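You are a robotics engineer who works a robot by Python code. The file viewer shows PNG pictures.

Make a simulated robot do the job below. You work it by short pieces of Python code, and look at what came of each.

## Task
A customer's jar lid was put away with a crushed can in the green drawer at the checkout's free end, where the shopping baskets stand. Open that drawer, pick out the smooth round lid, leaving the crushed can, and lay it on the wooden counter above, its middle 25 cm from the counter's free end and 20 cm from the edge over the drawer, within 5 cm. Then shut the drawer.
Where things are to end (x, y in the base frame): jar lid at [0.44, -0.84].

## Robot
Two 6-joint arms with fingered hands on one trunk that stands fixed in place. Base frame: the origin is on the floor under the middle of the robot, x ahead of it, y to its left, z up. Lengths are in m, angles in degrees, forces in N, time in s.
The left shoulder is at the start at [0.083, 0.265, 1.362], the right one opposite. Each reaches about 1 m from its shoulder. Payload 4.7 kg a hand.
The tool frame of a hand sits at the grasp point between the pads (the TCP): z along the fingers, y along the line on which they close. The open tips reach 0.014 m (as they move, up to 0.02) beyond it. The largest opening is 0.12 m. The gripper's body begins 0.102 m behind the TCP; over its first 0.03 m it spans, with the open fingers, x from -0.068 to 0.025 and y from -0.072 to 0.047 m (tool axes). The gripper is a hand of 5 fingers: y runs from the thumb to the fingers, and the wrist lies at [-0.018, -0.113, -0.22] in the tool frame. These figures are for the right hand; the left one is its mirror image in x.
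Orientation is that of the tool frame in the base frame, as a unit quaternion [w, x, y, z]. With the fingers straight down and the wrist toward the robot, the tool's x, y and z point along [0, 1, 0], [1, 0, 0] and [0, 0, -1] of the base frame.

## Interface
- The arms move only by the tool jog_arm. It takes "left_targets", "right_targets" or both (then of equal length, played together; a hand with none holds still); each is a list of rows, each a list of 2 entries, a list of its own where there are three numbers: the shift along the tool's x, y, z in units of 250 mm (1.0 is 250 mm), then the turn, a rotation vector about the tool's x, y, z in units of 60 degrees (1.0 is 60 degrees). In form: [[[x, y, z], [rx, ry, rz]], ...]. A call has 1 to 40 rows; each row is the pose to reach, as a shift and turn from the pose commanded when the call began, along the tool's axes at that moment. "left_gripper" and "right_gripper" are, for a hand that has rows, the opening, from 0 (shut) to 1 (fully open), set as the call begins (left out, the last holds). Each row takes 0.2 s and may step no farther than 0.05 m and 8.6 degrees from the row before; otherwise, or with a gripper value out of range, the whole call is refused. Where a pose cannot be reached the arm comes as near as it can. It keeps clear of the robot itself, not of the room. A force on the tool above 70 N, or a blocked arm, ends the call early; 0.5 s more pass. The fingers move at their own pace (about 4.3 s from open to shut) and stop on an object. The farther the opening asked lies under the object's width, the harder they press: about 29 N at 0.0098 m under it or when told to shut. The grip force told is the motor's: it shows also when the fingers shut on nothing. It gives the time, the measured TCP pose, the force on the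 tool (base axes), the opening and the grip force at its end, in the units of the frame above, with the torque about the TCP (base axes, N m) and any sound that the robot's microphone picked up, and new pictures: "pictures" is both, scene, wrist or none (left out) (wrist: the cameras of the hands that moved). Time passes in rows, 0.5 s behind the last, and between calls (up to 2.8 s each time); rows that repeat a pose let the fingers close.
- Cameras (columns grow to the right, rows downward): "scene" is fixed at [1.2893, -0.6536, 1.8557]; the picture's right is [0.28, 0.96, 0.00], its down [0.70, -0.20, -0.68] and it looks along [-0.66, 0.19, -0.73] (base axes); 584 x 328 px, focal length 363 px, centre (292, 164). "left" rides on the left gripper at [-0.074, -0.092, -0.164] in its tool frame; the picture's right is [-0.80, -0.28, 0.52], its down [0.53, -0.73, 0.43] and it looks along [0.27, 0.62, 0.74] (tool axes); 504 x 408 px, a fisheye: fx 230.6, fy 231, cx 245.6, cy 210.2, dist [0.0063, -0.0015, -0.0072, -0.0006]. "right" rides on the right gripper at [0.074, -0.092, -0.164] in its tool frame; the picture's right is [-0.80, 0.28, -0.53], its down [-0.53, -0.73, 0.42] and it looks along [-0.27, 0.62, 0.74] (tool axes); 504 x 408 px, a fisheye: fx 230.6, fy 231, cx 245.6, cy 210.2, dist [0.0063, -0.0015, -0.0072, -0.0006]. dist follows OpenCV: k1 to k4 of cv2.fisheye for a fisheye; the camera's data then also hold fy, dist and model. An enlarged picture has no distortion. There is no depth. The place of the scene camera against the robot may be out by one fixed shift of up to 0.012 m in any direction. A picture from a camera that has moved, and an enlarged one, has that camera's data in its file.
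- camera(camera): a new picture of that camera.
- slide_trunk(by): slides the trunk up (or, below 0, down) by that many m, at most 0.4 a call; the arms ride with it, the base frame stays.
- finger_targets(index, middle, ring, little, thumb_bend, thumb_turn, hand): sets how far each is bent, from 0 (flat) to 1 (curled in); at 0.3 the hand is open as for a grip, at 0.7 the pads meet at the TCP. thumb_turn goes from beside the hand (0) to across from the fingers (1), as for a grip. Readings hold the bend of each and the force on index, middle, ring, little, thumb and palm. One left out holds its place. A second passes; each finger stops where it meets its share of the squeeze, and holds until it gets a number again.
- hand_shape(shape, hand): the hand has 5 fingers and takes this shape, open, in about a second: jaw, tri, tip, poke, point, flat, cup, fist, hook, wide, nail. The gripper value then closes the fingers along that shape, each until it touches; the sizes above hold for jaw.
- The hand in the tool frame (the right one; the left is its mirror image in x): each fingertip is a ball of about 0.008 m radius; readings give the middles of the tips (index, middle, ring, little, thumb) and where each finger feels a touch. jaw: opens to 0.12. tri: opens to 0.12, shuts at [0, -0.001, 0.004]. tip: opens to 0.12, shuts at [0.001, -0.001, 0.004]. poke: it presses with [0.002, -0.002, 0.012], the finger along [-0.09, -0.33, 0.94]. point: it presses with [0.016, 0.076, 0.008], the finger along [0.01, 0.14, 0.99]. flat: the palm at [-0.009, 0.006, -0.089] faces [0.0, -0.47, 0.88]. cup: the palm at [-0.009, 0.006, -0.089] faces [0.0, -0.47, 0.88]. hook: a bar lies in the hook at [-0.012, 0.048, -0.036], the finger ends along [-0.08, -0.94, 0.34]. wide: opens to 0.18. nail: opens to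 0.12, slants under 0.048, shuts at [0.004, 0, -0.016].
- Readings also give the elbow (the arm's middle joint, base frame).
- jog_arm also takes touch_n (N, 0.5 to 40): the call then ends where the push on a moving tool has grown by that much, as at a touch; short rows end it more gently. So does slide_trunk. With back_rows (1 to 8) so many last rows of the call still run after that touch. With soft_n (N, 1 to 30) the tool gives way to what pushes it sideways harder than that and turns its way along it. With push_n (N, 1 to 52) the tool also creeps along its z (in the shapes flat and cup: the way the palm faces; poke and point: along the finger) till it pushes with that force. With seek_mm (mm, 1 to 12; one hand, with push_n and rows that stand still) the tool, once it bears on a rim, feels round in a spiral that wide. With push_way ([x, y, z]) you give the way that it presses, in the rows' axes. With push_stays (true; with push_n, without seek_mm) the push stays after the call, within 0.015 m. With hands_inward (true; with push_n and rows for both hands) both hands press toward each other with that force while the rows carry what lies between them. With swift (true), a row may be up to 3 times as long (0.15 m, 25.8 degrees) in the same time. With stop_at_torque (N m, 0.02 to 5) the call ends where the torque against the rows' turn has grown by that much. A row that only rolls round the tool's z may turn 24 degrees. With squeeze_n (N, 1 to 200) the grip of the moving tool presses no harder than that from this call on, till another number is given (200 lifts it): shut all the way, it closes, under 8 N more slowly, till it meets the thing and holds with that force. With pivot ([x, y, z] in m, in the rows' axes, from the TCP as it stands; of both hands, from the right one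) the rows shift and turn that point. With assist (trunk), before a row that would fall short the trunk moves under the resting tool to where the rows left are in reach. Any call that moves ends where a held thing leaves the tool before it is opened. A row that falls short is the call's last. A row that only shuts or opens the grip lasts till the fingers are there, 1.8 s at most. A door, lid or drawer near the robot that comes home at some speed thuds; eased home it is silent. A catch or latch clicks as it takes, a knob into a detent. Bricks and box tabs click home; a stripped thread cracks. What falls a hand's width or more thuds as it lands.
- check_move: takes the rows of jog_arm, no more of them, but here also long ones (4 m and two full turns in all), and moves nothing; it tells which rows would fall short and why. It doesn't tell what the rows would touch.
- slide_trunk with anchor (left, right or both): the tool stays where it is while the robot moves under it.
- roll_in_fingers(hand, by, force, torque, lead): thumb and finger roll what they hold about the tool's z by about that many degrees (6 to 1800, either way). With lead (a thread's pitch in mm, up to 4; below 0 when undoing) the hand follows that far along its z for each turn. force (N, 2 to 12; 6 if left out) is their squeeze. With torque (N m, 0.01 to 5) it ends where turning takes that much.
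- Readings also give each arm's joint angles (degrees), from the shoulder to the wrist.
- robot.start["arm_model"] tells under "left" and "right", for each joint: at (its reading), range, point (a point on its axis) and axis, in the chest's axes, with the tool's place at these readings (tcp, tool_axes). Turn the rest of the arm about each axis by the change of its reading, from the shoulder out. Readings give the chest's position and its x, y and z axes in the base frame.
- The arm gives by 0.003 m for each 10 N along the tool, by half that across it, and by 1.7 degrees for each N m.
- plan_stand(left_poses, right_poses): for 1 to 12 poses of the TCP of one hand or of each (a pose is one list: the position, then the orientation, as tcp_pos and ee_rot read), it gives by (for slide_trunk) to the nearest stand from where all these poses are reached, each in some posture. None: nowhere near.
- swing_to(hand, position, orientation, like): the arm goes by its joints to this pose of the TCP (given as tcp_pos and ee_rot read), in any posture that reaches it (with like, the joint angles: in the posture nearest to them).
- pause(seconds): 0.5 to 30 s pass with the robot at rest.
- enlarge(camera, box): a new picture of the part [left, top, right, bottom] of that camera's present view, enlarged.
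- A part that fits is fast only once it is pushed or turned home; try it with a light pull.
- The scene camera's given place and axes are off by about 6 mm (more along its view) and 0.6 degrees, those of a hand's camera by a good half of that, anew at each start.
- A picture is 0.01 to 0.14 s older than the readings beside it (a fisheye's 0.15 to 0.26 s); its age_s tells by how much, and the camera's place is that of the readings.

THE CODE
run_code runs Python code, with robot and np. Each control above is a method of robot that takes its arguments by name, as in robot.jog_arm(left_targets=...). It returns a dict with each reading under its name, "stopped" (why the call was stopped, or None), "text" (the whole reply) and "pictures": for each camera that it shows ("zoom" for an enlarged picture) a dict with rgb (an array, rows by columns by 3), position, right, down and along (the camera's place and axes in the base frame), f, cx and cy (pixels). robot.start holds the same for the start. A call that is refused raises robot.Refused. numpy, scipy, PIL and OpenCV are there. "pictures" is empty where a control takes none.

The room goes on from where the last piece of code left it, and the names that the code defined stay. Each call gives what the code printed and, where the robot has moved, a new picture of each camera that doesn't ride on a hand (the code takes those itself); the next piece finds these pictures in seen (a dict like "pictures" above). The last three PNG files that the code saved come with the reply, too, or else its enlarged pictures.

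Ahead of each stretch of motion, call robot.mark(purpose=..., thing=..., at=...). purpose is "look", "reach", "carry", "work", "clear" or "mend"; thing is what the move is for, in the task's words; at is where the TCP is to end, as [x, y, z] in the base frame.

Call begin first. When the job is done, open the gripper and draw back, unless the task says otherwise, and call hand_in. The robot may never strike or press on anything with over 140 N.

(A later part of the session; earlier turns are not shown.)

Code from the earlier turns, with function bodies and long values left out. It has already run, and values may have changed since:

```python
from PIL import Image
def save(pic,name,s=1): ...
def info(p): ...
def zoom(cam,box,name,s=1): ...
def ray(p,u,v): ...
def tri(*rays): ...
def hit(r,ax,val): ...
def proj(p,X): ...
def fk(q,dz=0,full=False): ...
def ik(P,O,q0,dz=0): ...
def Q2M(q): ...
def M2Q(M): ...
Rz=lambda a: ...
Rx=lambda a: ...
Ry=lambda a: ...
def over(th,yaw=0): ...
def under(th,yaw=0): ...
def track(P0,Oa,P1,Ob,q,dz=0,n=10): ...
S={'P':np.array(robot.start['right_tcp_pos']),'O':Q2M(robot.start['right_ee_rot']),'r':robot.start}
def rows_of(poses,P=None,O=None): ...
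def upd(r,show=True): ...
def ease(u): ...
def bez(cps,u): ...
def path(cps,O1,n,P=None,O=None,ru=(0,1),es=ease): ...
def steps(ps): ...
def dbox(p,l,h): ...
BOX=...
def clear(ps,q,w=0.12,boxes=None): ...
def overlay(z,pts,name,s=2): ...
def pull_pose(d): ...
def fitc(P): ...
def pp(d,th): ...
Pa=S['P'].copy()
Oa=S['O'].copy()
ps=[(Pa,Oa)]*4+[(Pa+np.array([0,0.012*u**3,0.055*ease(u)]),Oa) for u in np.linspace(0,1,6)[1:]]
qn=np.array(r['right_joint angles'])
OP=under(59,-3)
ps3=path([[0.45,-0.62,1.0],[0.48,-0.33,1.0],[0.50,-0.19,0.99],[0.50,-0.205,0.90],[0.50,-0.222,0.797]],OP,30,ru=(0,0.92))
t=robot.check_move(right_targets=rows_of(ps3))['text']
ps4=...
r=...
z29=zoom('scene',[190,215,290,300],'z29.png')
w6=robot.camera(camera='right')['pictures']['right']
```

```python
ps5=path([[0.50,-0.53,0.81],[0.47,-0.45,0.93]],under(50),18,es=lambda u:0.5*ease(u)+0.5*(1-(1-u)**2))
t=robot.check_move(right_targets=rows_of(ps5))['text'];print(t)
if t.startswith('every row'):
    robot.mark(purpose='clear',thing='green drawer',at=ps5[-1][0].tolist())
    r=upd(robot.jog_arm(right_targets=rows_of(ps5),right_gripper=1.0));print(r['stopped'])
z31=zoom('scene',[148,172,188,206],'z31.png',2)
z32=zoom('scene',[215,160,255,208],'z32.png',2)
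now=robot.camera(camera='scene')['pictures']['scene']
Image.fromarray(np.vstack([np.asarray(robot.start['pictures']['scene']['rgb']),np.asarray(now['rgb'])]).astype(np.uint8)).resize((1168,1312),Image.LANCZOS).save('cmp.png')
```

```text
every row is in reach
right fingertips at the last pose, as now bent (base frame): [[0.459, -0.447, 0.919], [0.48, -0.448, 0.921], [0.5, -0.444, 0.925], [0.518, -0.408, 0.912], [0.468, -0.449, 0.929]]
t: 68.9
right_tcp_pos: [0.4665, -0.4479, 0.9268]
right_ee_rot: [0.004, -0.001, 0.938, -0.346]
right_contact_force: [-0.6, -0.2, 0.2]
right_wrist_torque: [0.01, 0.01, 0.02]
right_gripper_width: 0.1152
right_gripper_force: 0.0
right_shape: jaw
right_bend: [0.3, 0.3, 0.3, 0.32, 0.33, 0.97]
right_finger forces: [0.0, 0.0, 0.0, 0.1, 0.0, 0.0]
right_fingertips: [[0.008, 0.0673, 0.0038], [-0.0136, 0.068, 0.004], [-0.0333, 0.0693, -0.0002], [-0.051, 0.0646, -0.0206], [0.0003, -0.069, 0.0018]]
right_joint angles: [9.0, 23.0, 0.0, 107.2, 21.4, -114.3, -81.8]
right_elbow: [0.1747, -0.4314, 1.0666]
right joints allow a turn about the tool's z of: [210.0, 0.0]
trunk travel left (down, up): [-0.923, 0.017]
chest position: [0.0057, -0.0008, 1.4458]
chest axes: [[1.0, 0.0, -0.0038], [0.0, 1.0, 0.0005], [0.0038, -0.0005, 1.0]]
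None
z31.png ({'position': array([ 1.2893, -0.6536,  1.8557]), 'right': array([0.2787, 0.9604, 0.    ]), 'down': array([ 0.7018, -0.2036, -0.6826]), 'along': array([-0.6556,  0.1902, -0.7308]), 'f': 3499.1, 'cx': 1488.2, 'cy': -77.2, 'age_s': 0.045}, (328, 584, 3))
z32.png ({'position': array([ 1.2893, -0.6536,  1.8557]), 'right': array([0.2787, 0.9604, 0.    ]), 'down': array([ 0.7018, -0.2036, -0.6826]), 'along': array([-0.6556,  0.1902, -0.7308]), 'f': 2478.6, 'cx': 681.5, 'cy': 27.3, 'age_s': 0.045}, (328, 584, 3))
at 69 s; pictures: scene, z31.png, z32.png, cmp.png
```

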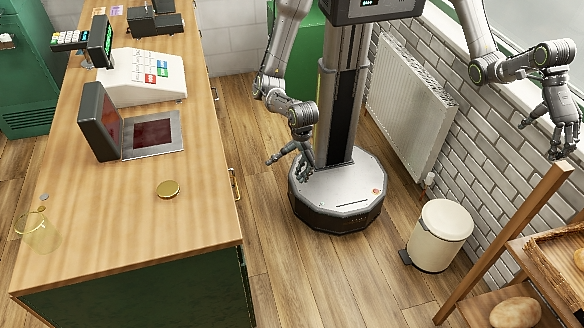

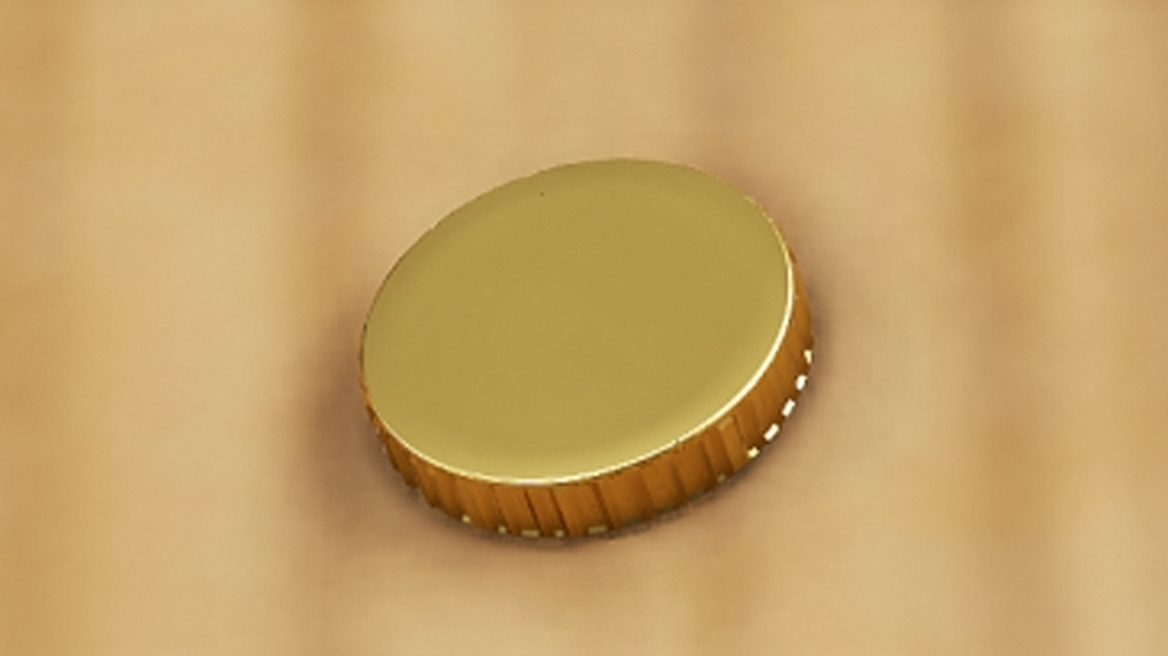

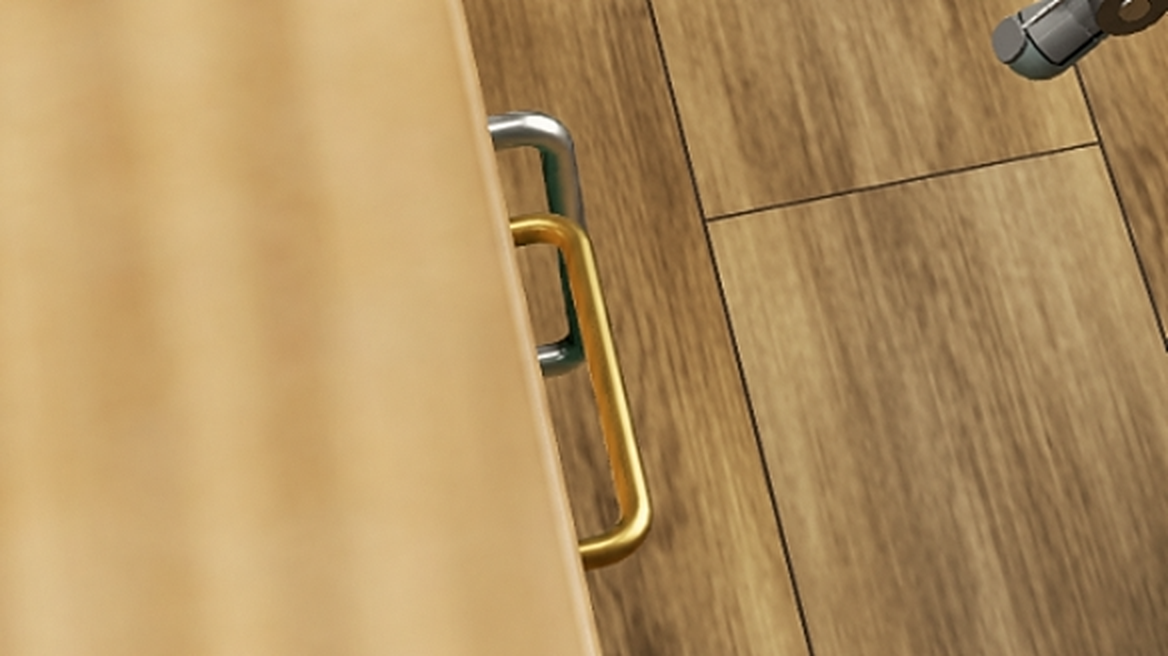

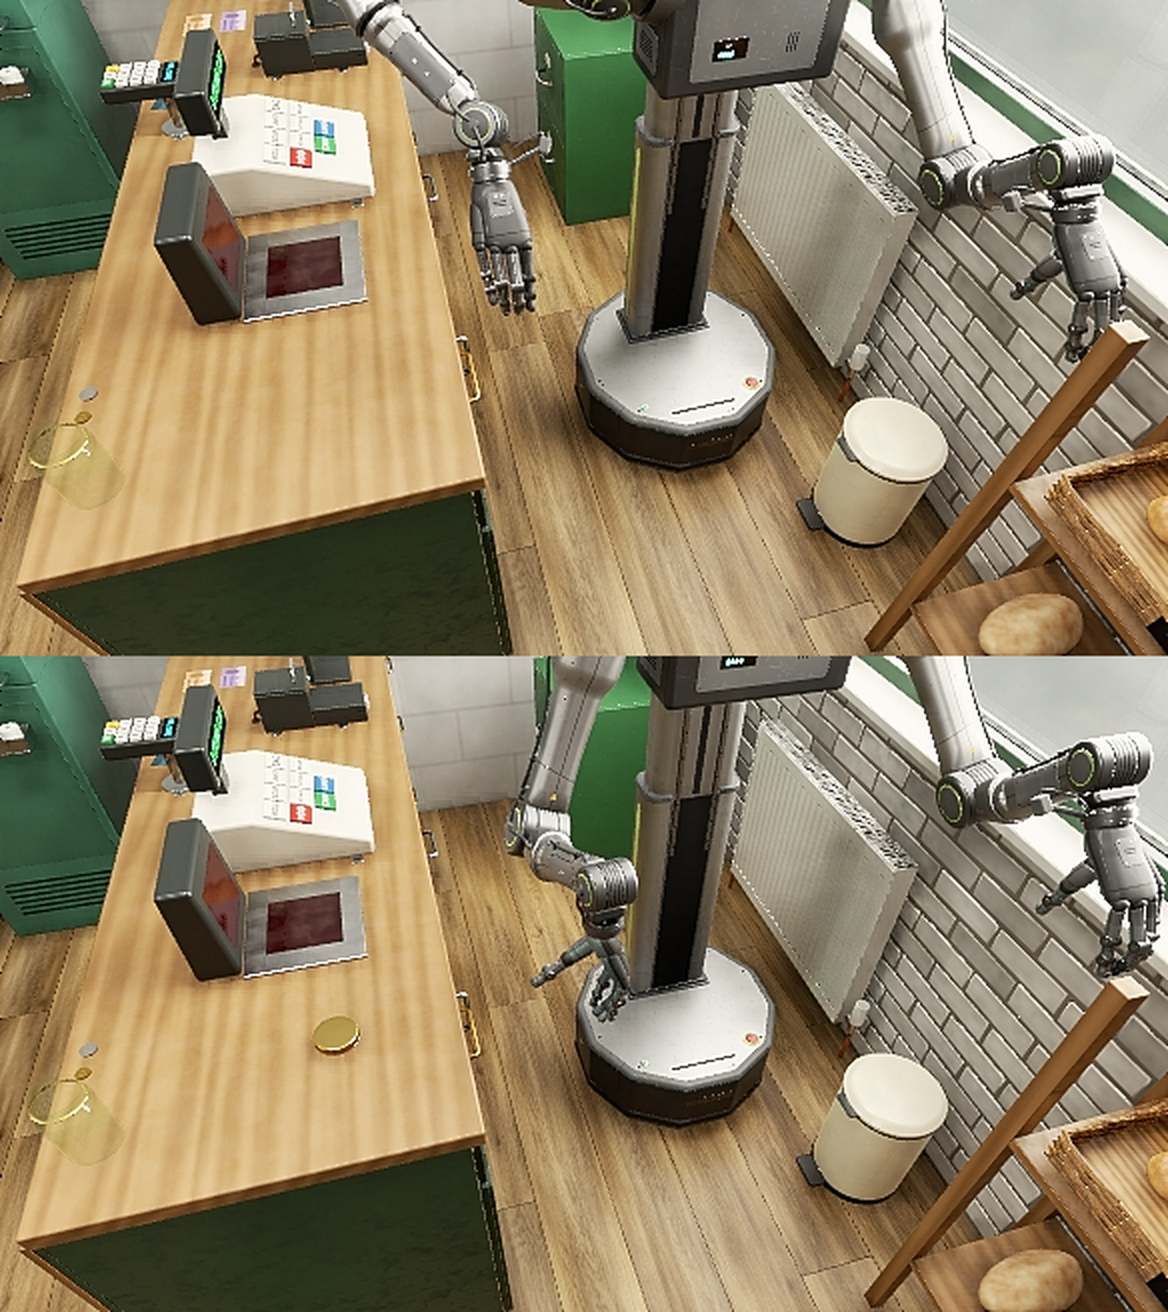

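```python
t5=[(362,360),(385,280),(450,215),(540,172),(620,159),(700,172),(765,215),(792,285),(765,370),(680,440),(540,484),(440,467),(385,425)]
c,d,e=fitc([hit(ray(z31,u/2,v/2),2,0.915) for u,v in t5]);corner=hit(ray(z29,301,90),2,0.9)
print(c,d,e,'from free end',round(corner[0]-c[0],3),'from edge',round(corner[1]-c[1],3))
```

```text
[ 0.4372 -0.8386] 0.0723 0.0006 from free end 0.248 from edge 0.204
at 69 s; pictures: none, as the robot has not moved
```

Request:
hand_in()

```text
Handed in.
```

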